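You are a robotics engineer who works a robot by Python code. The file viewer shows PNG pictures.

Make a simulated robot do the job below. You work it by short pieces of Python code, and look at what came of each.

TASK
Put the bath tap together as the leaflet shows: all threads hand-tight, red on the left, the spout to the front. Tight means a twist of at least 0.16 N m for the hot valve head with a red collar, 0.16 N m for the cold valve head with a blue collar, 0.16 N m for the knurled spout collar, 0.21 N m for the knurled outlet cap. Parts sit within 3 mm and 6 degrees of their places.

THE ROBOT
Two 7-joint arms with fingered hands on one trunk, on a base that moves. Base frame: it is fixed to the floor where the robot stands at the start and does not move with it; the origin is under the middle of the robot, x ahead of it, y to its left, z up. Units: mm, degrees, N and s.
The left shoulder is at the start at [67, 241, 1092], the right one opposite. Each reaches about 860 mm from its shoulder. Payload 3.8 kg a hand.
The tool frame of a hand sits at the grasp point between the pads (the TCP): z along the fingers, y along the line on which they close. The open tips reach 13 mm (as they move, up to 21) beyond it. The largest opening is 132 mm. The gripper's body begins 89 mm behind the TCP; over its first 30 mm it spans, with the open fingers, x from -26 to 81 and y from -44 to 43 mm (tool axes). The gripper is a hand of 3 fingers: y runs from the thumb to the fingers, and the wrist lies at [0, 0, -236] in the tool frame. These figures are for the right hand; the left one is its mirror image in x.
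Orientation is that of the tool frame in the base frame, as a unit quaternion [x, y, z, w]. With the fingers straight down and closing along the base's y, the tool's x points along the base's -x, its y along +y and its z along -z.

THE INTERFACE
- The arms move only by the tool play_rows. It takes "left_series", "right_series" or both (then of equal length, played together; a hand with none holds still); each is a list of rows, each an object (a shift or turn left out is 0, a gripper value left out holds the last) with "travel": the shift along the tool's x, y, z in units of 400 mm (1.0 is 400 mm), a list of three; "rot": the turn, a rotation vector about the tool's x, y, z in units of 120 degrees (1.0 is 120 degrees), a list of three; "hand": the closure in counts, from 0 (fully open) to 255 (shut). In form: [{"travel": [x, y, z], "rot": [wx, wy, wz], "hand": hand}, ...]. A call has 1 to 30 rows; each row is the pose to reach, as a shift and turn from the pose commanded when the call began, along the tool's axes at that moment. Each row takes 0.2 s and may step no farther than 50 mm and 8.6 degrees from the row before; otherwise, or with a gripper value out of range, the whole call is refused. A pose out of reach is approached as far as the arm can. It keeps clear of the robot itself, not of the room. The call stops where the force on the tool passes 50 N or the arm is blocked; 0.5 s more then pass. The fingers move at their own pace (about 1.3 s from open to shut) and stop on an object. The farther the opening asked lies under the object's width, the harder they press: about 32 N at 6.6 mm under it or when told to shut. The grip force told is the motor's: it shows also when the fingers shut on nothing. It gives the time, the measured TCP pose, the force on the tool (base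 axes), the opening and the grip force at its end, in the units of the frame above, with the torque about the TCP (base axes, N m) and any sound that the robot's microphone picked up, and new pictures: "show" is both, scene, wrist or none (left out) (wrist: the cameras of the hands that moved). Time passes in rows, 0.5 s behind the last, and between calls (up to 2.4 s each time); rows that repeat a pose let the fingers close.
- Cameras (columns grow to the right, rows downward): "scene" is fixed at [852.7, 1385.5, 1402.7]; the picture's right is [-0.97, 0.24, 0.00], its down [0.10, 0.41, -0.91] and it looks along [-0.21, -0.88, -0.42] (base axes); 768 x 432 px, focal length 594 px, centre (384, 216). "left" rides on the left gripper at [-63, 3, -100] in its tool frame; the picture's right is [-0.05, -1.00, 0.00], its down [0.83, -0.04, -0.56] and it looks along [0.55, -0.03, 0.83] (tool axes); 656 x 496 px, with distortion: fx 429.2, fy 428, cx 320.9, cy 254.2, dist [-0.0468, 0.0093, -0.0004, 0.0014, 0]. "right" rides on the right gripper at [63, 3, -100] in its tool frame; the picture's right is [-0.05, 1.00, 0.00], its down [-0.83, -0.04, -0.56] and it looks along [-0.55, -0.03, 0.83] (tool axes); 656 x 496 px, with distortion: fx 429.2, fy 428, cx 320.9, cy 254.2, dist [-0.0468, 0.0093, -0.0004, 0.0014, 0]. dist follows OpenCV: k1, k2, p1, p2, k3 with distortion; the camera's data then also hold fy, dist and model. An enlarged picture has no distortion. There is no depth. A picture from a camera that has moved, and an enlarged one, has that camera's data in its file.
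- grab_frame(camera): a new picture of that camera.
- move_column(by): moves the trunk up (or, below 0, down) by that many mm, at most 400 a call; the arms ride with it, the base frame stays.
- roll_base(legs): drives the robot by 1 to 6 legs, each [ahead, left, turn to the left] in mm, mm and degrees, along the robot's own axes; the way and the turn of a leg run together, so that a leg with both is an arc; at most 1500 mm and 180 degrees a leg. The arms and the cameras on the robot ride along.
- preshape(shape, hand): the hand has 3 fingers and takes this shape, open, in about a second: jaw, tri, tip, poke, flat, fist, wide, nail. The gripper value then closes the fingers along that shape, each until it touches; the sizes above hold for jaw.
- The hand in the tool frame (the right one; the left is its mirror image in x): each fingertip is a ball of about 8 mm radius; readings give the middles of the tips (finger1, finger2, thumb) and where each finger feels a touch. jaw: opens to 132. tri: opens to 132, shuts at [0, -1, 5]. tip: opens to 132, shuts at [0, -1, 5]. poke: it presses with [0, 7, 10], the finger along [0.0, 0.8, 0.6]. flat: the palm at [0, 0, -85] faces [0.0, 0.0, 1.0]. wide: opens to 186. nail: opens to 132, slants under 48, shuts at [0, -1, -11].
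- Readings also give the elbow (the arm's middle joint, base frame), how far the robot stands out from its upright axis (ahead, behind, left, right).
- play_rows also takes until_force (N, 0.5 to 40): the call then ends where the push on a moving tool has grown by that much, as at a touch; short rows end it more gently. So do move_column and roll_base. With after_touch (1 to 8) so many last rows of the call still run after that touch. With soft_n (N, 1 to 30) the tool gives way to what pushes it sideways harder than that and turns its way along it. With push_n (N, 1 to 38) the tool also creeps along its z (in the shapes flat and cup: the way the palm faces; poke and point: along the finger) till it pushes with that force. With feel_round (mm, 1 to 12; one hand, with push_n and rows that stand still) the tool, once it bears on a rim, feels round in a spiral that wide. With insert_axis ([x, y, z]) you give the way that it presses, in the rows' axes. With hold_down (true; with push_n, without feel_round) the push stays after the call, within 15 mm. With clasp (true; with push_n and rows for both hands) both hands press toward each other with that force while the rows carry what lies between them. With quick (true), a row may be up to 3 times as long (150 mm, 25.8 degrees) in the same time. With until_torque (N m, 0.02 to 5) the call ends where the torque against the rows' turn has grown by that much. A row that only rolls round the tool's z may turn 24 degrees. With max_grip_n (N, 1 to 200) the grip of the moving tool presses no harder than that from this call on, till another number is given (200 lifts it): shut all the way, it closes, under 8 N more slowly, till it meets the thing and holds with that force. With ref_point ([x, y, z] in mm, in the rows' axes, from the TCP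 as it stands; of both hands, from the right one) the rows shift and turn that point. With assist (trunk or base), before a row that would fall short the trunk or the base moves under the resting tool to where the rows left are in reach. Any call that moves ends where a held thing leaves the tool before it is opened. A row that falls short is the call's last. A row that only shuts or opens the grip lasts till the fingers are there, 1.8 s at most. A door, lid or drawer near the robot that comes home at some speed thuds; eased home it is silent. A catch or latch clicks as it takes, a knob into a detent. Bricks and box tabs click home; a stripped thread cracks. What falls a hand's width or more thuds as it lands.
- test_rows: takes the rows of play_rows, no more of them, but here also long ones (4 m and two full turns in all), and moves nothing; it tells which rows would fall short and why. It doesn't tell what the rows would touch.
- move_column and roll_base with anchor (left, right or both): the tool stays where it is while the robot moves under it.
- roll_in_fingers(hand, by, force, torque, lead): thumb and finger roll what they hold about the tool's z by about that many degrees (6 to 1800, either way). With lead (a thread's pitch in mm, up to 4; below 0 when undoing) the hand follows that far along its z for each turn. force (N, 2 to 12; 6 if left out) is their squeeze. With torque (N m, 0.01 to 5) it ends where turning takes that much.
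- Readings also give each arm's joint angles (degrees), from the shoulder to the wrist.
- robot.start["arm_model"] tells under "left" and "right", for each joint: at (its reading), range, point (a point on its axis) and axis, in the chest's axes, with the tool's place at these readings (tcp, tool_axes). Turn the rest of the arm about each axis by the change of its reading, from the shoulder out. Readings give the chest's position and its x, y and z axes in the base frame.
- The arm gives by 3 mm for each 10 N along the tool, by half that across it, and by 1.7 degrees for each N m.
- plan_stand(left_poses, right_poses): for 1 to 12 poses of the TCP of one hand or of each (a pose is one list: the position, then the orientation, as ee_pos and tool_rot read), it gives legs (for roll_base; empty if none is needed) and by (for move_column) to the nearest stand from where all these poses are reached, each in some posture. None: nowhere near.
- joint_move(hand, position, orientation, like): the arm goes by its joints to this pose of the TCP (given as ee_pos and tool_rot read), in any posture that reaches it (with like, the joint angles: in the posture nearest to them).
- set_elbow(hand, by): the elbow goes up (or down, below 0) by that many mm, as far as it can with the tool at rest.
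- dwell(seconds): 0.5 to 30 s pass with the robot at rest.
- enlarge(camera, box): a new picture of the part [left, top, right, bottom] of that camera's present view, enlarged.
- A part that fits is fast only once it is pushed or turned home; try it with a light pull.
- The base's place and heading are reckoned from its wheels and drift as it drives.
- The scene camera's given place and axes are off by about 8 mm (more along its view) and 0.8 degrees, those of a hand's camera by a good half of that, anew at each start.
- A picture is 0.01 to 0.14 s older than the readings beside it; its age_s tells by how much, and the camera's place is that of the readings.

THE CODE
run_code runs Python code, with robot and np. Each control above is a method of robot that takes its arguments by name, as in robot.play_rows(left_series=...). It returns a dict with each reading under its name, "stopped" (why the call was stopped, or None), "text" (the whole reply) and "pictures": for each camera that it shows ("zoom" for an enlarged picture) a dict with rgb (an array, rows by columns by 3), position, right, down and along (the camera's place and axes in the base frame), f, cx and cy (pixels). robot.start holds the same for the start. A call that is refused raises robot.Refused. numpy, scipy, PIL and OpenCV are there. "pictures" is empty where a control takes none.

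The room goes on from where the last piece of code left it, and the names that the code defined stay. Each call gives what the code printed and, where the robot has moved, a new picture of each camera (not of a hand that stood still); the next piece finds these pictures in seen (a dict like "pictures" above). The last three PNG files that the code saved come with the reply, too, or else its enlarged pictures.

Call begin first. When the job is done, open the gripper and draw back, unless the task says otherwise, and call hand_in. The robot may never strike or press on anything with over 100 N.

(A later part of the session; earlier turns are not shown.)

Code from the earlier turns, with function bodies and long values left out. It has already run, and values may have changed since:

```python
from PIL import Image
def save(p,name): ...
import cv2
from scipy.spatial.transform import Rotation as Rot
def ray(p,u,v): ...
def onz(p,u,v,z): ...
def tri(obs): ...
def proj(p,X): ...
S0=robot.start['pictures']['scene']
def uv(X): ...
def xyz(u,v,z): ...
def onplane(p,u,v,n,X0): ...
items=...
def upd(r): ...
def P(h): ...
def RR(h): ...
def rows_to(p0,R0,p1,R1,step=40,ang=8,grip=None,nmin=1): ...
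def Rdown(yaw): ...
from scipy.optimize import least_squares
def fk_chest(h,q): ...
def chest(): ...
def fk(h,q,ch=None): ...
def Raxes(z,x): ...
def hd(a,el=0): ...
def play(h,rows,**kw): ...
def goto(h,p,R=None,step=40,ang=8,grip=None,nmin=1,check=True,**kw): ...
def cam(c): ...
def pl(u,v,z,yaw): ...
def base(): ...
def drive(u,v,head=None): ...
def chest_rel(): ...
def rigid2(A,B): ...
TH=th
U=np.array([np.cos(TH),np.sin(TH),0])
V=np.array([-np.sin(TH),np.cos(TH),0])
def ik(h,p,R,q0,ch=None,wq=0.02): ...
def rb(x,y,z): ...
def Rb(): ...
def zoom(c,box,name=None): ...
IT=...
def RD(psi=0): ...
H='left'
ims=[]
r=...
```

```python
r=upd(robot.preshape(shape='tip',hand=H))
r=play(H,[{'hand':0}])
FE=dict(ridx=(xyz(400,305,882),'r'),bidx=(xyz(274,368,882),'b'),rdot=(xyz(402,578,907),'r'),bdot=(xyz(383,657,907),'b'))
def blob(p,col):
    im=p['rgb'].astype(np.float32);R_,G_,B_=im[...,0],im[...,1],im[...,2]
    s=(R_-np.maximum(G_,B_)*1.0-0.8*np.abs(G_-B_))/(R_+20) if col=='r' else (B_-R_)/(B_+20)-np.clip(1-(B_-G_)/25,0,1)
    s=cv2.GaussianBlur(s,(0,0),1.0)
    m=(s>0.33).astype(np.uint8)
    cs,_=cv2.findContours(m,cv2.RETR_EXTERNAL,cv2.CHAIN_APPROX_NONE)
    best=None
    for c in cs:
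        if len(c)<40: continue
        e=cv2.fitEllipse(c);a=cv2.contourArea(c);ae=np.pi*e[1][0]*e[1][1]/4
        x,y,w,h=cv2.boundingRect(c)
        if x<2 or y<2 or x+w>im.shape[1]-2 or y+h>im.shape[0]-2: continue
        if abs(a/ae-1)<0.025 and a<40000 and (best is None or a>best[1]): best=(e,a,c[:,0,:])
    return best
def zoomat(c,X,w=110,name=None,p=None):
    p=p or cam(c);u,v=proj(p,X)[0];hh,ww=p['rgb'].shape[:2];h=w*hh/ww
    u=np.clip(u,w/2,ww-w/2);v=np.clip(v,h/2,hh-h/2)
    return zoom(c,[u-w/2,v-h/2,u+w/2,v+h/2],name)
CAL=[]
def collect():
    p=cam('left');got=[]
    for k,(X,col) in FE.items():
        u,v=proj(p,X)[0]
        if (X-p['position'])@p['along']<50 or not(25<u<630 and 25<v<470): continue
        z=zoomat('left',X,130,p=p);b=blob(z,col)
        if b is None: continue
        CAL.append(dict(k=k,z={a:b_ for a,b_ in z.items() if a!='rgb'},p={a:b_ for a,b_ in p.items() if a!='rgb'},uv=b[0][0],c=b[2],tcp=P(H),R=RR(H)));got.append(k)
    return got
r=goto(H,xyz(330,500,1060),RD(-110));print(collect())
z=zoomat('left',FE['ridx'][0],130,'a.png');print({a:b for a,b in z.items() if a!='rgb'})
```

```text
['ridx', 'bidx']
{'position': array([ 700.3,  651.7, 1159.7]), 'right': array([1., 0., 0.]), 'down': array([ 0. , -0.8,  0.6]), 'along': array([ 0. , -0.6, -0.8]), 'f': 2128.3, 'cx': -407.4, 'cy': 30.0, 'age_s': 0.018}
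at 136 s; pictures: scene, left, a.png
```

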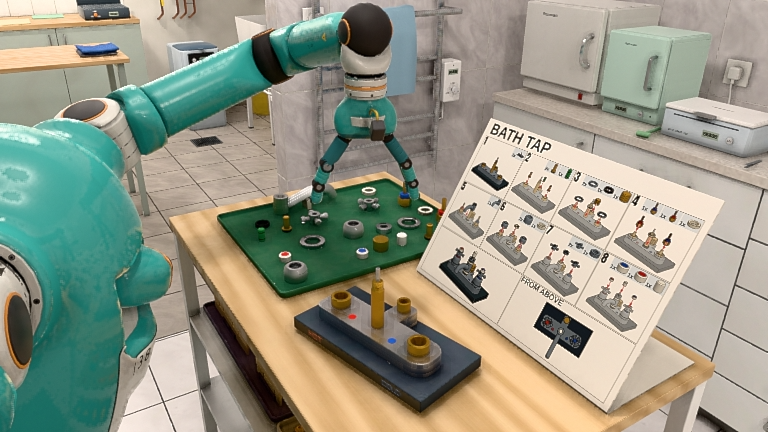

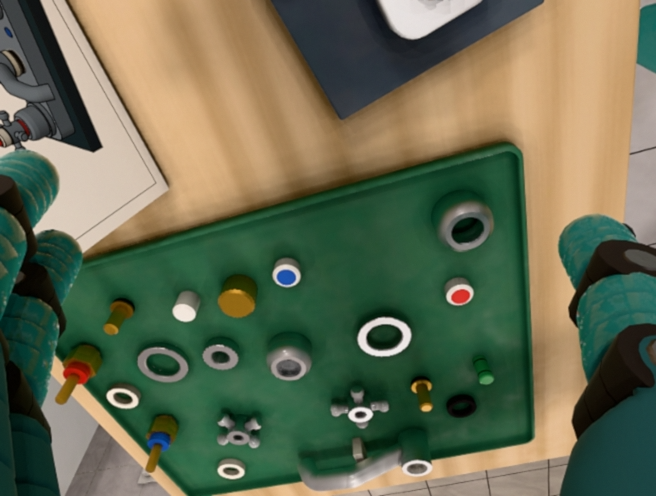

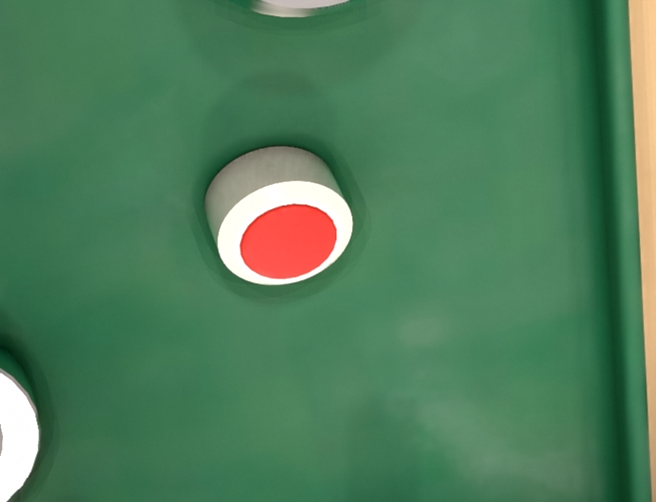

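```python
poses=[(330,600,1060,-110),(300,620,1070,-70),(280,560,1060,-30),(290,470,1060,-20),(300,480,1060,25),(340,500,1060,70),(380,420,1050,70),(330,300,1020,70),(280,300,980,25),(260,330,980,-20),(300,380,980,-65),(350,400,980,-110),(380,330,960,-110),(330,300,950,-20),(330,280,960,70),(230,330,960,40)]
for u,v,z,psi in poses:
    try:
        r=goto(H,xyz(u,v,z),RD(psi));r=upd(robot.dwell(seconds=0.5))
        print((u,v,z,psi),uv(P(H)),collect(),r['left_joint angles'])
    except RuntimeError as e: print((u,v,z,psi),str(e)[:200])
```

```text
(330, 600, 1060, -110) [ 329.5  601.  1062. ] ['ridx', 'bidx', 'rdot'] [125.5, 42.3, -70.7, 82.4, -73.6, 101.2, -109.6]
(300, 620, 1070, -70) [ 300.5  618.2 1069.6] ['ridx', 'bidx', 'rdot', 'bdot'] [128.0, 38.1, -74.3, 70.4, -73.3, 101.3, -77.3]
(280, 560, 1060, -30) [ 279.2  558.9 1059.3] ['ridx', 'bidx', 'rdot', 'bdot'] [127.2, 48.9, -78.1, 79.9, -71.0, 98.1, -39.4]
(290, 470, 1060, -20) [ 292.5  470.6 1058.6] ['ridx', 'bidx', 'rdot'] [125.6, 64.6, -78.2, 96.2, -68.4, 97.4, -29.6]
(300, 480, 1060, 25) [ 299.6  479.4 1062.6] ['rdot', 'bdot'] [130.9, 64.2, -83.6, 96.7, -65.7, 94.5, 16.6]
(340, 500, 1060, 70) [ 338.7  502.9 1060.3] ['rdot'] [135.7, 61.6, -88.1, 101.4, -62.2, 90.2, 67.3]
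(380, 420, 1050, 70) [ 381.   418.3 1049.4] ['rdot'] [135.2, 77.6, -86.3, 120.5, -61.3, 89.7, 70.5]
(330, 300, 1020, 70) [ 329.1  299.3 1020.4] ['ridx', 'bidx'] [126.2, 97.3, -86.7, 120.8, -67.4, 91.9, 50.5]
(280, 300, 980, 25) [278.8 299.8 979.9] ['ridx', 'bidx'] [120.6, 93.2, -89.3, 113.1, -72.7, 86.7, -0.3]
(260, 330, 980, -20) [262.1 331.  978.9] ['ridx'] [121.6, 86.9, -89.6, 108.0, -72.4, 86.8, -44.0]
(300, 380, 980, -65) [297.6 380.  980.4] ['ridx', 'bidx'] [120.8, 81.5, -85.3, 113.3, -72.5, 87.0, -77.8]
(350, 400, 980, -110) [352.8 399.3 980.7] ['ridx', 'bidx'] [120.5, 80.1, -81.7, 122.6, -71.4, 86.6, -112.0]
(380, 330, 960, -110) [383.  332.6 956. ] ['ridx'] [115.7, 94.2, -81.6, 134.6, -73.4, 83.8, -114.6]
(330, 300, 950, -20) [327.2 299.  951.9] ['ridx'] [118.2, 97.4, -88.5, 125.0, -74.6, 83.2, -38.5]
(330, 280, 960, 70) [329.6 279.2 961.7] ['ridx', 'bidx'] [115.5, 100.7, -85.8, 125.4, -74.3, 84.5, 49.0]
(230, 330, 960, 40) [230.1 328.3 958.4] ['ridx', 'bidx'] [118.3, 84.1, -90.2, 101.1, -74.1, 84.9, 10.8]
at 168 s; pictures: scene, left, 251_zoom.png, 256_zoom.png, 257_zoom.png
```

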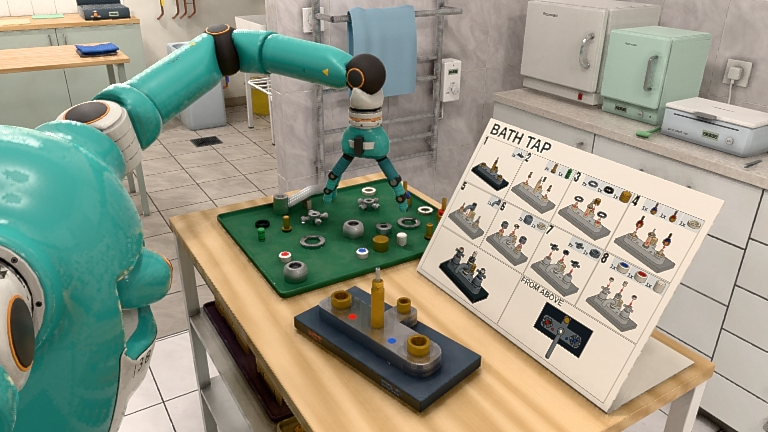

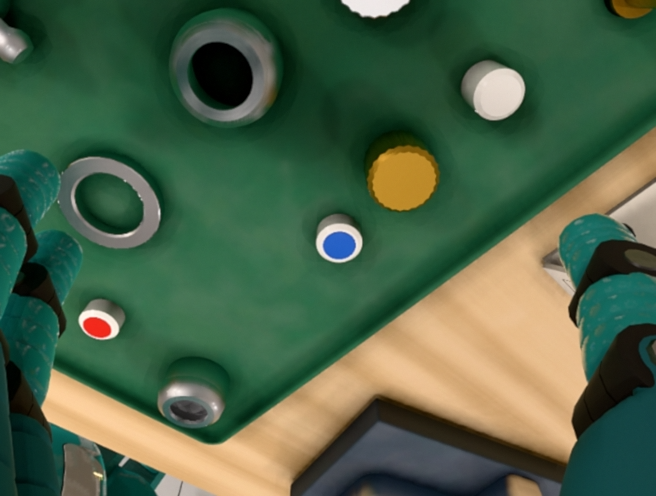

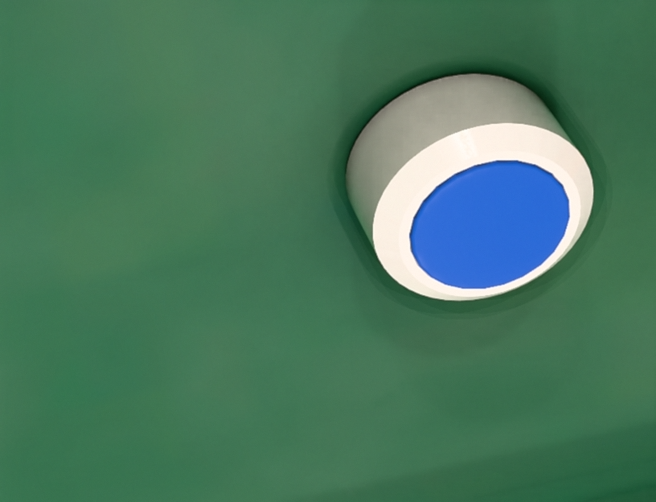

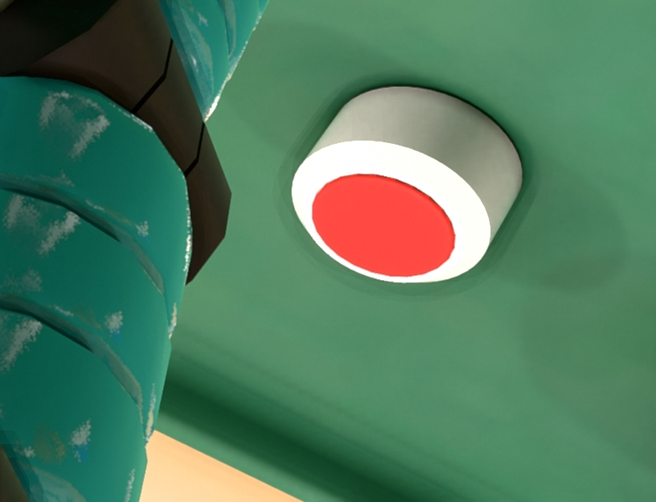

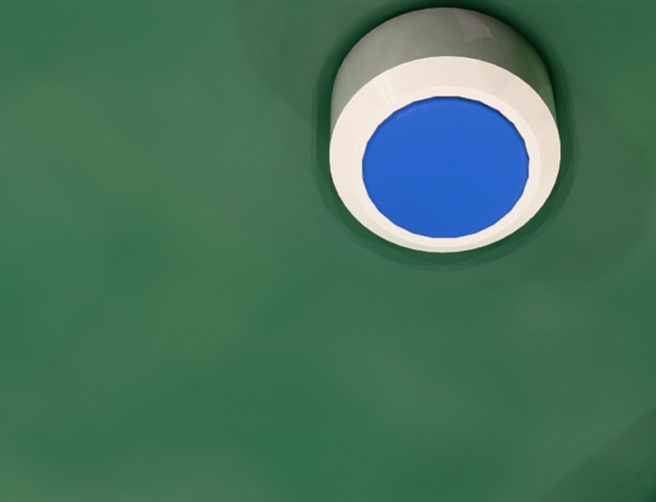

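```python
np.set_printoptions(precision=2,suppress=True,linewidth=170)
def camM(p):
    M=np.stack([p['right'],p['down'],p['along']],1);u_,s_,vt=np.linalg.svd(M);return u_@vt
def corr(p,d):
    M=camM(p);q=dict(p);q['position']=np.array(p['position'])+M@d[:3];M2=M@Rot.from_rotvec(np.radians(d[3:6])).as_matrix()
    q['right'],q['down'],q['along']=M2.T
    if len(d)>6:
        q['f']=p['f']*(1+d[6]/100)
        if 'fy' in p: q['fy']=p['fy']*(1+d[6]/100)
    return q
def rays(p,pts):
    pts=np.array(pts,float)
    if p.get('dist') is not None:
        K=np.array([[p['f'],0,p['cx']],[0,p.get('fy',p['f']),p['cy']],[0,0,1]])
        xy=cv2.undistortPoints(pts[:,None,:],K,np.array(p['dist'],float))[:,0]
    else: xy=np.stack([(pts[:,0]-p['cx'])/p['f'],(pts[:,1]-p['cy'])/p.get('fy',p['f'])],1)
    return np.array(p['along'])+xy[:,:1]*np.array(p['right'])+xy[:,1:]*np.array(p['down'])
def backz(p,pts,z):
    d=rays(p,pts);o=np.array(p['position']);return o+d*((z-o[2])/d[:,2:])
def circ(xy):
    m=xy.mean(0);x=xy-m;A=np.c_[2*x,np.ones(len(x))];s=np.linalg.lstsq(A,(x**2).sum(1),rcond=None)[0];return m+s[:2],np.sqrt(s[2]+s[0]**2+s[1]**2)
keys=list(FE)
def resid(x,usef=True,full=False):
    d=x[:7].copy();out=[]
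    if not usef: d[6]=0
    for o in CAL:
        i=keys.index(o['k']);X=x[7+4*i:11+4*i];q=corr(o['z'],d)
        c,r_=circ(backz(q,o['c'][::4],X[2])[:,:2]);out.append([*(c-X[:2]),(r_-X[3])*2])
    return np.array(out) if full else np.array(out).ravel()
x0=np.r_[np.zeros(7),np.concatenate([np.r_[FE[k][0],7] for k in keys])]
for usef in (False,True):
    s=least_squares(lambda x:np.r_[resid(x,usef),x[6]*1e-3],x0,loss='soft_l1',f_scale=0.5);print(s.x[:7],np.sqrt(np.mean(s.fun**2)))
    for i,k in enumerate(keys): print(k,uv(s.x[7+4*i:10+4*i]),s.x[10+4*i])
    if not usef: sx0=s.x.copy()
for o,e in zip(CAL,resid(sx0,False,True)): print(o['k'],uv(o['tcp']),e)
```

```text
[  0.98  21.67 -21.7    0.45  -0.27   0.13   0.  ] 0.4358545389417867
ridx [390.54 309.44 915.56] 7.799750167333579
bidx [260.89 370.72 915.49] 7.719995559834623
rdot [401.34 586.32 945.95] 5.975670041760382
bdot [382.4  662.84 945.17] 5.89861336746173
[  1.07  27.13 -32.34   0.38  -0.28   0.14   0.75] 0.4255365423166804
ridx [390.57 309.45 925.8 ] 7.806193425880662
bidx [260.84 370.75 925.8 ] 7.727443293076846
rdot [401.38 586.3  956.32] 5.97505034593503
bdot [382.57 662.88 955.33] 5.904445349378922
ridx [ 330.43  500.86 1058.5 ] [ 0.55  0.45 -0.01]
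bidx [ 330.43  500.86 1058.5 ] [ 0.34  0.52 -0.05]
ridx [ 329.48  601.03 1062.  ] [ 0.34  0.22 -0.21]
bidx [ 329.48  601.03 1062.  ] [ 0.06  0.19 -0.2 ]
rdot [ 329.48  601.03 1062.  ] [-0.17  0.35 -0.12]
ridx [ 300.48  618.22 1069.6 ] [ 0.02 -1.1  -0.09]
bidx [ 300.48  618.22 1069.6 ] [-0.07 -1.31 -0.32]
rdot [ 300.48  618.22 1069.6 ] [-0.31 -1.4   0.02]
bdot [ 300.48  618.22 1069.6 ] [-0.3  -0.35 -0.01]
ridx [ 279.16  558.91 1059.3 ] [-0.2   0.01 -0.02]
bidx [ 279.16  558.91 1059.3 ] [-0.34 -0.06 -0.04]
rdot [ 279.16  558.91 1059.3 ] [-0.05  0.02  0.15]
bdot [ 279.16  558.91 1059.3 ] [0.07 1.67 0.12]
ridx [ 292.51  470.56 1058.6 ] [-0.15  0.58  0.01]
bidx [ 292.51  470.56 1058.6 ] [-0.    0.45 -0.01]
rdot [ 292.51  470.56 1058.6 ] [-0.06  0.07  0.09]
rdot [ 299.61  479.39 1062.6 ] [-0.03 -1.69  0.03]
bdot [ 299.61  479.39 1062.6 ] [ 0.2  -0.21 -0.1 ]
rdot [ 338.67  502.89 1060.3 ] [ 0.87  0.17 -0.  ]
rdot [ 381.03  418.29 1049.4 ] [ 0.14  0.8  -0.17]
ridx [ 329.11  299.35 1020.4 ] [ 0.42 -0.15  0.03]
bidx [ 329.11  299.35 1020.4 ] [ 0.11 -0.17  0.09]
ridx [278.76 299.85 979.9 ] [-0.28  0.38  0.01]
bidx [278.76 299.85 979.9 ] [0.14 0.54 0.08]
ridx [262.13 330.98 978.9 ] [ 0.43 -0.22  0.09]
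ridx [297.65 379.95 980.4 ] [ 0.27 -1.18  0.08]
bidx [297.65 379.95 980.4 ] [ 0.09 -1.25  0.13]
ridx [352.83 399.33 980.7 ] [-0.25  0.11 -0.01]
bidx [352.83 399.33 980.7 ] [ 0.4  -0.03  0.01]
ridx [382.95 332.63 956.  ] [-0.41 -0.06 -0.04]
ridx [327.22 299.02 951.9 ] [0.22 0.11 0.02]
ridx [329.56 279.2  961.7 ] [-0.44 -0.27  0.06]
bidx [329.56 279.2  961.7 ] [-0.54 -0.21  0.14]
ridx [230.11 328.32 958.4 ] [-0.41  0.11  0.08]
bidx [230.11 328.32 958.4 ] [-0.31  0.15  0.13]
at 168 s; pictures: none, as the robot has not moved
```

```python
def settle(): return upd(robot.dwell(seconds=0.5))
def RT(psi,ty=0,tx=0): return RD(psi)*Rot.from_euler('y',ty,degrees=True)*Rot.from_euler('x',tx,degrees=True)
r=goto(H,xyz(250,330,1020),RD(20))
poses=[(330,340,1000,0,-30,0),(330,340,1000,-40,-30,0),(330,400,1020,-90,-30,0),(330,400,1000,-90,20,0),(250,330,990,-20,20,0),(280,330,1000,0,0,25),(280,330,1000,0,0,-25),(330,340,1000,60,-30,0),(330,480,1070,0,-20,0),(370,610,1070,-20,-30,0),(370,640,1070,-80,-25,0),(300,600,1070,-20,0,20),(300,600,1060,10,0,0)]
for u,v,z,psi,ty,tx in poses:
    try:
        r=goto(H,xyz(u,v,z),RT(psi,ty,tx));r=settle()
        print((u,v,z,psi,ty,tx),uv(P(H)),collect(),r['left_joint angles'])
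    except RuntimeError as e: print((u,v,z,psi),str(e)[:200])
s=least_squares(lambda x:np.r_[resid(x,False),x[6]*1e-3],x0,loss='soft_l1',f_scale=0.5);print(s.x[:7],np.sqrt(np.mean(s.fun**2)))
for i,k in enumerate(keys): print(k,uv(s.x[7+4*i:10+4*i]),s.x[10+4*i])
for o,e in zip(CAL,resid(s.x,False,True)): print(o['k'],uv(o['tcp']),e)
save(cam('left'),'a.png')
```

```text
(330, 340, 1000, 0, -30, 0) [ 329.85  341.09 1004.2 ] ['ridx', 'bidx'] [77.9, 79.1, -27.3, 143.9, -101.2, 110.9, 6.5]
(330, 340, 1000, -40) left hand would fall short: row 1, 2 (row 1: joint 4, 6 at its end (1 is at the shoulder); short by 2.0 mm and 3.0 degrees; another posture of the arm reaches the last pose; with assist the robot look
(330, 400, 1020, -90, -30, 0) [ 331.58  399.04 1016.6 ] ['ridx', 'bidx'] [60.2, 73.4, -4.4, 122.0, -76.8, 93.6, -100.9]
(330, 400, 1000, -90, 20, 0) [ 329.35  402.5  1000.8 ] ['ridx', 'bidx'] [112.0, 62.4, -68.7, 108.0, -76.3, 115.6, -87.4]
(250, 330, 990, -20, 20, 0) [249.27 328.35 988.1 ] ['ridx'] [116.8, 73.0, -89.6, 82.6, -62.3, 104.0, -55.3]
(280, 330, 1000, 0, 0, 25) [ 279.24  330.53 1002.6 ] ['ridx', 'rdot', 'bdot'] [111.0, 102.7, -82.9, 113.5, -58.7, 67.6, -38.6]
(280, 330, 1000, 0, 0, -25) [280.59 331.77 998.2 ] ['ridx'] [127.0, 71.5, -94.7, 104.5, -76.0, 106.7, -13.4]
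(330, 340, 1000, 60, -30, 0) [ 331.61  337.15 1000.2 ] ['ridx', 'bidx'] [133.2, 72.7, -96.8, 125.9, -81.5, 103.6, 66.2]
(330, 480, 1070, 0, -20, 0) [ 330.44  479.7  1071.2 ] ['bidx', 'rdot'] [135.5, 65.8, -82.8, 117.5, -80.0, 92.4, 10.0]
(370, 610, 1070, -20, -30, 0) [ 367.09  610.17 1069.  ] ['rdot', 'bdot'] [137.2, 47.5, -81.7, 113.4, -91.0, 86.1, 6.6]
(370, 640, 1070, -80, -25, 0) [ 372.82  640.81 1069.  ] ['rdot', 'bdot'] [124.7, 53.0, -71.9, 105.2, -78.2, 72.6, -67.1]
(300, 600, 1070, -20, 0, 20) [ 298.08  599.64 1071.3 ] ['rdot', 'bdot'] [123.8, 53.9, -76.3, 83.7, -62.1, 82.0, -31.2]
(300, 600, 1060, 10, 0, 0) [ 301.17  601.68 1059.9 ] ['rdot', 'bdot'] [132.5, 42.7, -86.5, 76.1, -65.4, 92.7, 1.6]
[ 1.61  0.56  8.74  0.38 -0.37  0.2   0.  ] 0.5790484880439114
ridx [390.32 309.02 878.31] 7.822415465936665
bidx [260.48 370.64 878.36] 7.739505665783003
rdot [401.56 585.91 908.2 ] 5.992000256175075
bdot [382.42 663.43 908.4 ] 5.837945637674205
ridx [ 330.43  500.86 1058.5 ] [ 0.87  0.7  -0.03]
bidx [ 330.43  500.86 1058.5 ] [ 0.79  0.82 -0.06]
ridx [ 329.48  601.03 1062.  ] [ 0.33  0.32 -0.23]
bidx [ 329.48  601.03 1062.  ] [ 0.14  0.34 -0.2 ]
rdot [ 329.48  601.03 1062.  ] [-0.09  0.85 -0.12]
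ridx [ 300.48  618.22 1069.6 ] [ 0.14 -1.22 -0.09]
bidx [ 300.48  618.22 1069.6 ] [-0.01 -1.21 -0.32]
rdot [ 300.48  618.22 1069.6 ] [-0.16 -0.88  0.02]
bdot [ 300.48  618.22 1069.6 ] [-0.07 -0.53  0.09]
ridx [ 279.16  558.91 1059.3 ] [-0.34  0.1  -0.01]
bidx [ 279.16  558.91 1059.3 ] [-0.61  0.28 -0.05]
rdot [ 279.16  558.91 1059.3 ] [-0.14  0.82  0.16]
bdot [ 279.16  558.91 1059.3 ] [-0.07  1.36  0.22]
ridx [ 292.51  470.56 1058.6 ] [-0.04  0.81  0.01]
bidx [ 292.51  470.56 1058.6 ] [ 0.08  0.84 -0.03]
rdot [ 292.51  470.56 1058.6 ] [0.11 0.99 0.1 ]
rdot [ 299.61  479.39 1062.6 ] [-0.32 -0.85  0.05]
bdot [ 299.61  479.39 1062.6 ] [ 0.14 -0.92  0.02]
rdot [ 338.67  502.89 1060.3 ] [0.57 0.5  0.01]
rdot [ 381.03  418.29 1049.4 ] [-0.31  1.6  -0.15]
ridx [ 329.11  299.35 1020.4 ] [0.43 0.05 0.01]
bidx [ 329.11  299.35 1020.4 ] [ 0.29 -0.02  0.06]
ridx [278.76 299.85 979.9 ] [-0.47  0.8   0.01]
bidx [278.76 299.85 979.9 ] [-0.05  0.85  0.05]
ridx [262.13 330.98 978.9 ] [0.55 0.46 0.09]
ridx [297.65 379.95 980.4 ] [ 0.41 -0.55  0.07]
bidx [297.65 379.95 980.4 ] [ 0.27 -0.52  0.11]
ridx [352.83 399.33 980.7 ] [ 0.2   0.77 -0.03]
bidx [352.83 399.33 980.7 ] [ 0.96  0.68 -0.  ]
ridx [382.95 332.63 956.  ] [ 0.23  0.84 -0.06]
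ridx [327.22 299.02 951.9 ] [0.05 0.93 0.01]
ridx [329.56 279.2  961.7 ] [-0.67 -0.22  0.05]
bidx [329.56 279.2  961.7 ] [-0.65 -0.25  0.12]
ridx [230.11 328.32 958.4 ] [-0.18  0.39  0.09]
bidx [230.11 328.32 958.4 ] [-0.24  0.33  0.11]
ridx [ 329.85  341.09 1004.2 ] [-0.11 -0.9   0.04]
bidx [ 329.85  341.09 1004.2 ] [-0.32 -1.02  0.08]
ridx [ 331.58  399.04 1016.6 ] [-0.55 -2.15 -0.02]
bidx [ 331.58  399.04 1016.6 ] [-0.2  -2.21 -0.02]
ridx [ 329.35  402.5  1000.8 ] [-0.3  -0.37  0.09]
bidx [ 329.35  402.5  1000.8 ] [-0.44 -0.3   0.13]
ridx [249.27 328.35 988.1 ] [ 0.51 -0.83  0.02]
ridx [ 279.24  330.53 1002.6 ] [-0.71 -1.13  0.03]
rdot [ 279.24  330.53 1002.6 ] [ 0.18 -0.33  0.16]
bdot [ 279.24  330.53 1002.6 ] [-0.13  0.05 -0.46]
ridx [280.59 331.77 998.2 ] [ 0.04 -1.1  -0.04]
ridx [ 331.61  337.15 1000.2 ] [-0.43 -0.01 -0.03]
bidx [ 331.61  337.15 1000.2 ] [-0.1   0.25  0.02]
bidx [ 330.44  479.7  1071.2 ] [ 0.57 -0.94 -0.05]
rdot [ 330.44  479.7  1071.2 ] [ 0.9  -1.08 -0.04]
rdot [ 367.09  610.17 1069.  ] [ 0.25 -0.88 -0.1 ]
bdot [ 367.09  610.17 1069.  ] [ 0.69 -0.81 -0.05]
rdot [ 372.82  640.81 1069.  ] [-0.81 -0.08 -0.27]
bdot [ 372.82  640.81 1069.  ] [-0.41  0.26 -0.19]
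rdot [ 298.08  599.64 1071.3 ] [1.76 0.06 0.1 ]
bdot [ 298.08  599.64 1071.3 ] [1.9  0.42 0.15]
rdot [ 301.17  601.68 1059.9 ] [-1.07 -0.09  0.06]
bdot [ 301.17  601.68 1059.9 ] [-0.87  0.17  0.11]
at 199 s; pictures: scene, left, a.png
```

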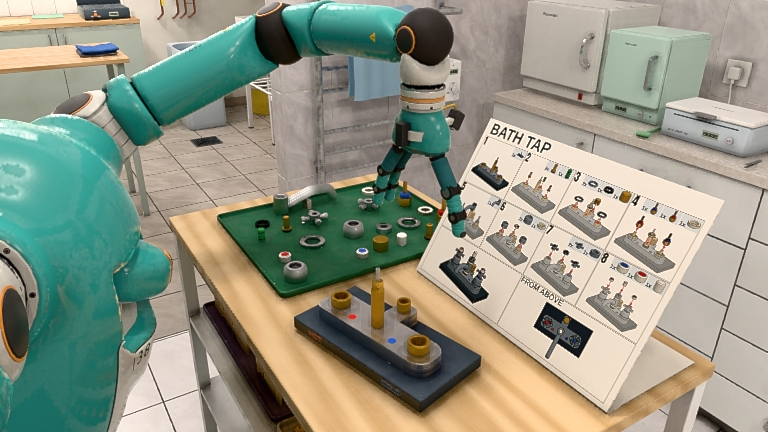

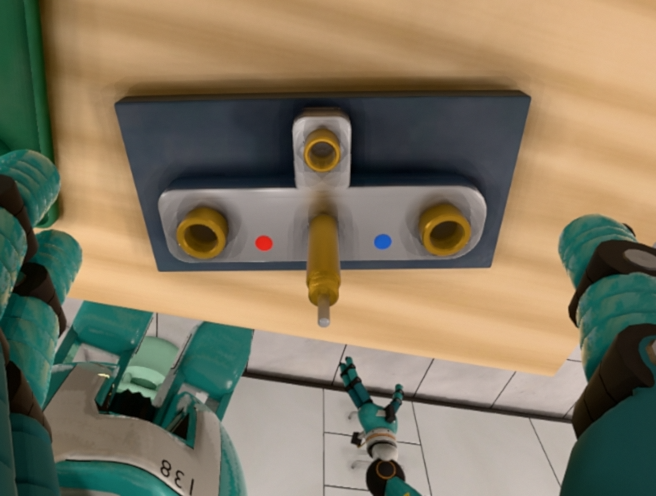

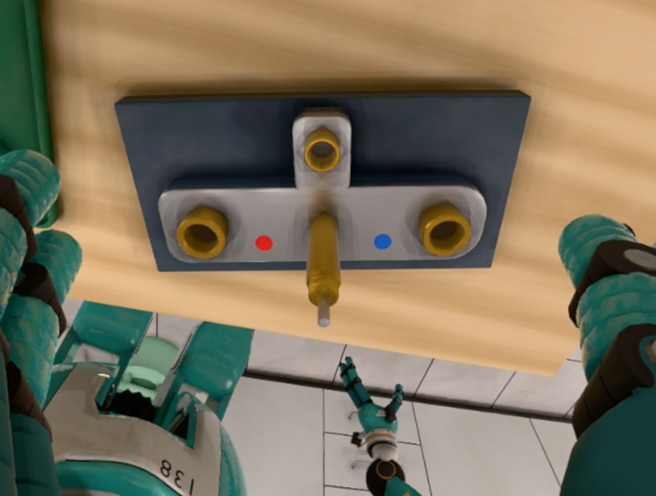

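```python
DC=s.x[:6].copy()
for i,k in enumerate(keys): FE[k]=(s.x[7+4*i:10+4*i].copy(),FE[k][1])
def lcam(): return corr(cam('left'),DC)
def lz(X,w=110,name=None,p=None):
    p=p or lcam(); return corr(zoomat('left',X,w,name,p),DC)
def sheet(ims,name='a.png',cols=3,size=None):
    ims=[np.asarray(i['rgb'] if isinstance(i,dict) else i).astype(np.uint8) for i in ims]
    size=size or (ims[0].shape[1],ims[0].shape[0])
    ims=[i if (i.shape[1],i.shape[0])==size else cv2.resize(i,size,interpolation=cv2.INTER_AREA) for i in ims]
    cols=min(cols,len(ims))
    while len(ims)%cols: ims.append(np.zeros_like(ims[0]))
    Image.fromarray(np.vstack([np.hstack(ims[i:i+cols]) for i in range(0,len(ims),cols)])).save(name)
p=lcam()
for n,(u,v,z) in dict(hot=(201,236,920),cold=(447,233,920),out=(322,153,922),pin=(324,323,1002)).items(): print(n,uv(onz(p,u,v,z)))
TV={}
def tapviews():
    p=lcam();d={}
    for n,X in dict(hot=xyz(404,543,918),cold=xyz(365,700,918),out=xyz(334,609,918),post=xyz(384,622,985)).items():
        u,v=proj(p,X)[0]
        if 30<u<626 and 30<v<466: d[n]=lz(X,120,p=p)
    return d
TV[0]=tapviews()
r=goto(H,xyz(355,615,1040),RT(14,-15));settle();TV[1]=tapviews()
sheet(list(TV[0].values())+list(TV[1].values()),cols=4,size=(492,376))
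print(TV[1].keys())
```

```text
hot [396.38 546.32 920.  ]
cold [359.77 698.27 920.  ]
out [325.32 609.2  922.  ]
pin [ 378.6   622.11 1002.  ]
dict_keys(['hot', 'cold', 'out', 'post'])
at 200 s; pictures: scene, left, a.png
```

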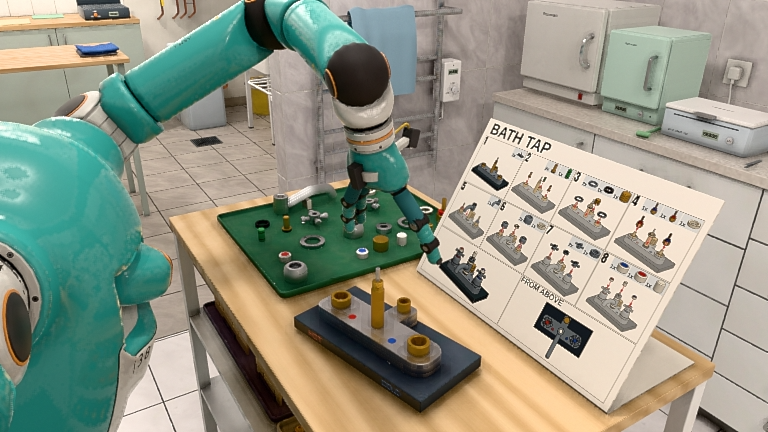

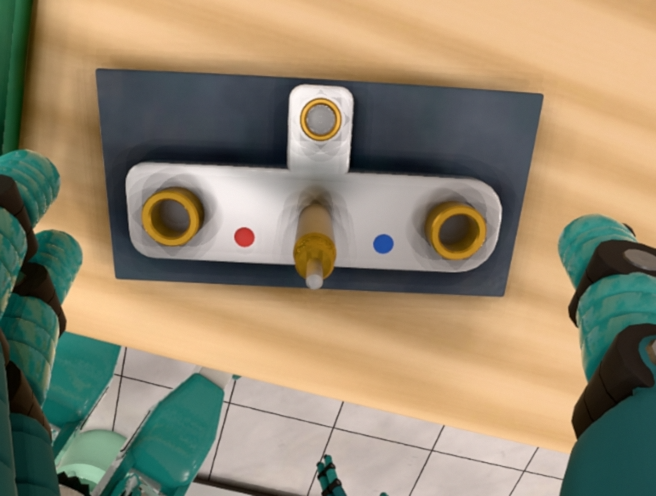

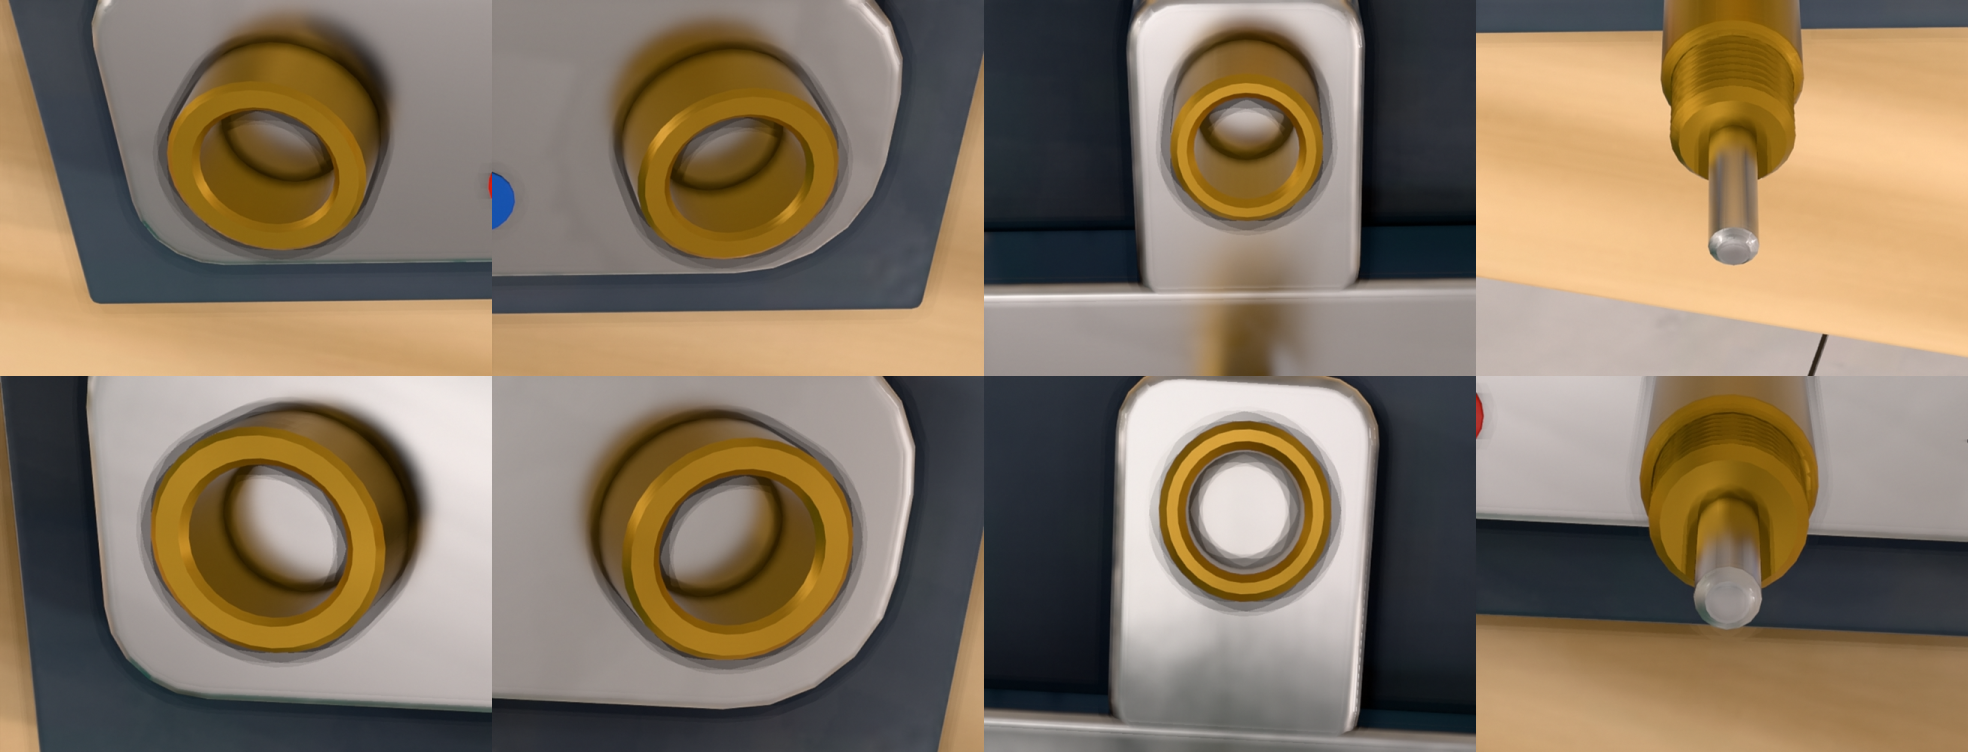

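```python
from scipy.ndimage import map_coordinates
def cpts(c,r,t,R=None):
    P_=np.stack([r*np.cos(t),r*np.sin(t),0*t],1)
    if R is not None: P_=P_@R.T
    return np.array(c)+P_
def draw(p,circles=(),pts=(),im=None,th=1):
    im=np.ascontiguousarray(p['rgb'].astype(np.uint8)).copy() if im is None else im
    t=np.linspace(0,2*np.pi,73)
    for c in circles:
        col=c[2] if len(c)>2 and c[2] is not None else (0,255,255)
        q=proj(p,cpts(c[0],c[1],t,c[3] if len(c)>3 else None))
        for a in q[::1]:
            if abs(a[0])<5000 and abs(a[1])<5000: cv2.circle(im,(int(a[0]*16),int(a[1]*16)),16*th,col,-1,cv2.LINE_AA,4)
    for X in pts:
        a=proj(p,X)[0]
        if abs(a[0])<5000 and abs(a[1])<5000: cv2.drawMarker(im,(int(round(a[0])),int(round(a[1]))),(255,0,255),cv2.MARKER_CROSS,12,1)
    return im
def rect(p,c,z,half=20,res=12,grid=5):
    n=int(2*half*res);g=(np.arange(n)+0.5)/res-half
    A,B=np.meshgrid(g,g)  # picture right=+v, down=+u (as the robot sees it)
    X=np.array([c[0],c[1],z])+A.reshape(-1,1)*V+B.reshape(-1,1)*U
    Xc=X-np.array(p['position']);cc=np.stack([Xc@p['right'],Xc@p['down'],Xc@p['along']],1)
    if p.get('dist') is not None: q=proj(p,X)
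    else: q=np.stack([p['cx']+p['f']*cc[:,0]/cc[:,2],p['cy']+p.get('fy',p['f'])*cc[:,1]/cc[:,2]],1)
    im=cv2.remap(np.ascontiguousarray(p['rgb']).astype(np.uint8),q[:,0].reshape(n,n).astype(np.float32),q[:,1].reshape(n,n).astype(np.float32),cv2.INTER_LINEAR)
    return im
def radial(p,c,z,rs,n=90,mask=None):
    t=np.linspace(0,2*np.pi,n,endpoint=False)
    X=np.array([c[0],c[1],z])+np.stack([np.outer(rs,np.cos(t)),np.outer(rs,np.sin(t)),np.zeros((len(rs),n))],2)
    Xc=X.reshape(-1,3)-np.array(p['position']);cc=np.stack([Xc@p['right'],Xc@p['down'],Xc@p['along']],1)
    q=np.stack([p['cx']+p['f']*cc[:,0]/cc[:,2],p['cy']+p['f']*cc[:,1]/cc[:,2]],1)
    im=cv2.remap(p['rgb'].astype(np.float32),q[:,0].reshape(len(rs),n).astype(np.float32),q[:,1].reshape(len(rs),n).astype(np.float32),cv2.INTER_LINEAR,borderMode=cv2.BORDER_REPLICATE)
    return im,t
def hough(p,c,z,rlo,rhi,span=4,res=10,cap=25,nr=1):
    """circle centre in the plane z by votes of radial gradients; returns centre, radial profile"""
    half=rhi+span+1.5
    im=cv2.GaussianBlur(rect(p,c,z,half,res).astype(np.float32),(0,0),1.2)
    gx=cv2.Sobel(im,cv2.CV_32F,1,0)/8;gy=cv2.Sobel(im,cv2.CV_32F,0,1)/8
    n=im.shape[0];t=np.linspace(0,2*np.pi,72,endpoint=False);rs=np.arange(rlo,rhi+1e-6,0.1)
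    ct,st=np.cos(t),np.sin(t)
    def prof(a,b):
        mx=((a+half+np.outer(rs,ct))*res-0.5).astype(np.float32);my=((b+half+np.outer(rs,st))*res-0.5).astype(np.float32)
        g=cv2.remap(gx,mx,my,cv2.INTER_LINEAR)*ct[None,:,None]+cv2.remap(gy,mx,my,cv2.INTER_LINEAR)*st[None,:,None]
        return np.tanh(np.linalg.norm(g,axis=2)/(cap/4)).mean(1)
    def sc(a,b):
        pr=prof(a,b);return (pr**4).sum()
    best=(0,0)
    for st_,sp in ((0.4,span),(0.1,0.4),(0.03,0.09)):
        g=np.arange(-sp,sp+1e-6,st_);best=max(((best[0]+a,best[1]+b) for a in g for b in g),key=lambda x:sc(*x))
    pr=prof(*best)
    pk=[(round(float(rs[i]),1),round(float(pr[i]),2)) for i in range(1,len(rs)-1) if pr[i]>pr[i-1] and pr[i]>=pr[i+1] and pr[i]>0.3]
    return np.array([c[0],c[1],z])+best[0]*V+best[1]*U,pk
G=dict(hot=xyz(398,546,922),cold=xyz(361,698,922),out=xyz(326,609,922))
for k in G:
    obs=[]
    for j in (0,1):
        c,pk=hough(TV[j][k],G[k],922,6,17);print(k,j,uv(c),pk)
        obs.append((TV[j][k],*proj(TV[j][k],c)[0]))
    X,e=tri(obs);print('  ->',uv(X),e)
```

```text
hot 0 [396.97 546.63 922.  ] [(10.4, 0.93), (15.3, 0.88), (16.3, 0.36)]
hot 1 [399.13 545.9  922.  ] [(8.9, 0.49), (9.6, 0.43), (10.2, 0.8), (11.5, 0.94), (14.5, 0.96), (15.6, 0.77)]
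  -> [400.7  545.08 916.74] [0.6, 0.6]
cold 0 [360.57 697.5  922.  ] [(10.4, 0.88), (15.4, 0.9), (16.3, 0.34), (16.6, 0.34)]
cold 1 [362.67 697.93 922.  ] [(8.9, 0.47), (10.3, 0.73), (11.5, 0.95), (14.5, 0.93), (15.6, 0.74)]
  -> [363.77 700.5  915.64] [0.1, 0.1]
out 0 [326.66 609.43 922.  ] [(6.2, 0.41), (7.0, 0.73), (8.3, 0.94), (9.6, 0.97), (10.6, 0.79), (12.0, 0.58), (12.3, 0.63), (15.0, 0.45), (15.3, 0.48), (16.0, 0.51)]
out 1 [327.37 609.03 922.  ] [(6.1, 0.86), (6.6, 0.85), (7.3, 1.0), (8.2, 1.0), (9.6, 1.0), (10.5, 1.0), (11.4, 0.83), (11.9, 0.8), (15.7, 0.46), (16.0, 0.47)]
  -> [327.34 609.32 920.23] [0.3, 0.3]
at 200 s; pictures: none, as the robot has not moved
```

```python
G=dict(hot=xyz(399.5,545.5,919),cold=xyz(362.5,699.5,919),out=xyz(327.3,609.3,920),rdot=FE['rdot'][0],bdot=FE['bdot'][0],pin=xyz(381,622.5,1000))
TVs=[]
def tapviews():
    p=lcam();d={}
    for n,X in G.items():
        u,v=proj(p,X)[0]
        if 30<u<626 and 30<v<466: d[n]=lz(X,120,p=p)
    return d
TVs.append(tapviews())
for u,v,z,psi,ty in [(330,690,1045,-70,0),(385,690,1045,-105,-5),(350,540,1045,70,0),(300,560,1045,40,5),(280,600,1045,14,10),(420,630,1045,14,-30)]:
    try:
        r=goto(H,xyz(u,v,z),RT(psi,ty));settle();TVs.append(tapviews());print(list(TVs[-1]))
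    except RuntimeError as e: print((u,v,z,psi),str(e)[:200])
sheet([draw(d[k],pts=[G[k]]) if k in d else np.zeros((502,656,3)) for d in TVs for k in G],cols=6,size=(328,251))
```

```text
['hot', 'cold', 'out', 'rdot', 'bdot', 'pin']
['hot', 'cold', 'out', 'rdot', 'bdot', 'pin']
['hot', 'cold', 'out', 'rdot', 'bdot', 'pin']
['hot', 'cold', 'out', 'rdot', 'bdot', 'pin']
['hot', 'cold', 'out', 'rdot', 'bdot', 'pin']
['hot', 'cold', 'out', 'rdot', 'bdot', 'pin']
at 216 s; pictures: scene, left, a.png
```

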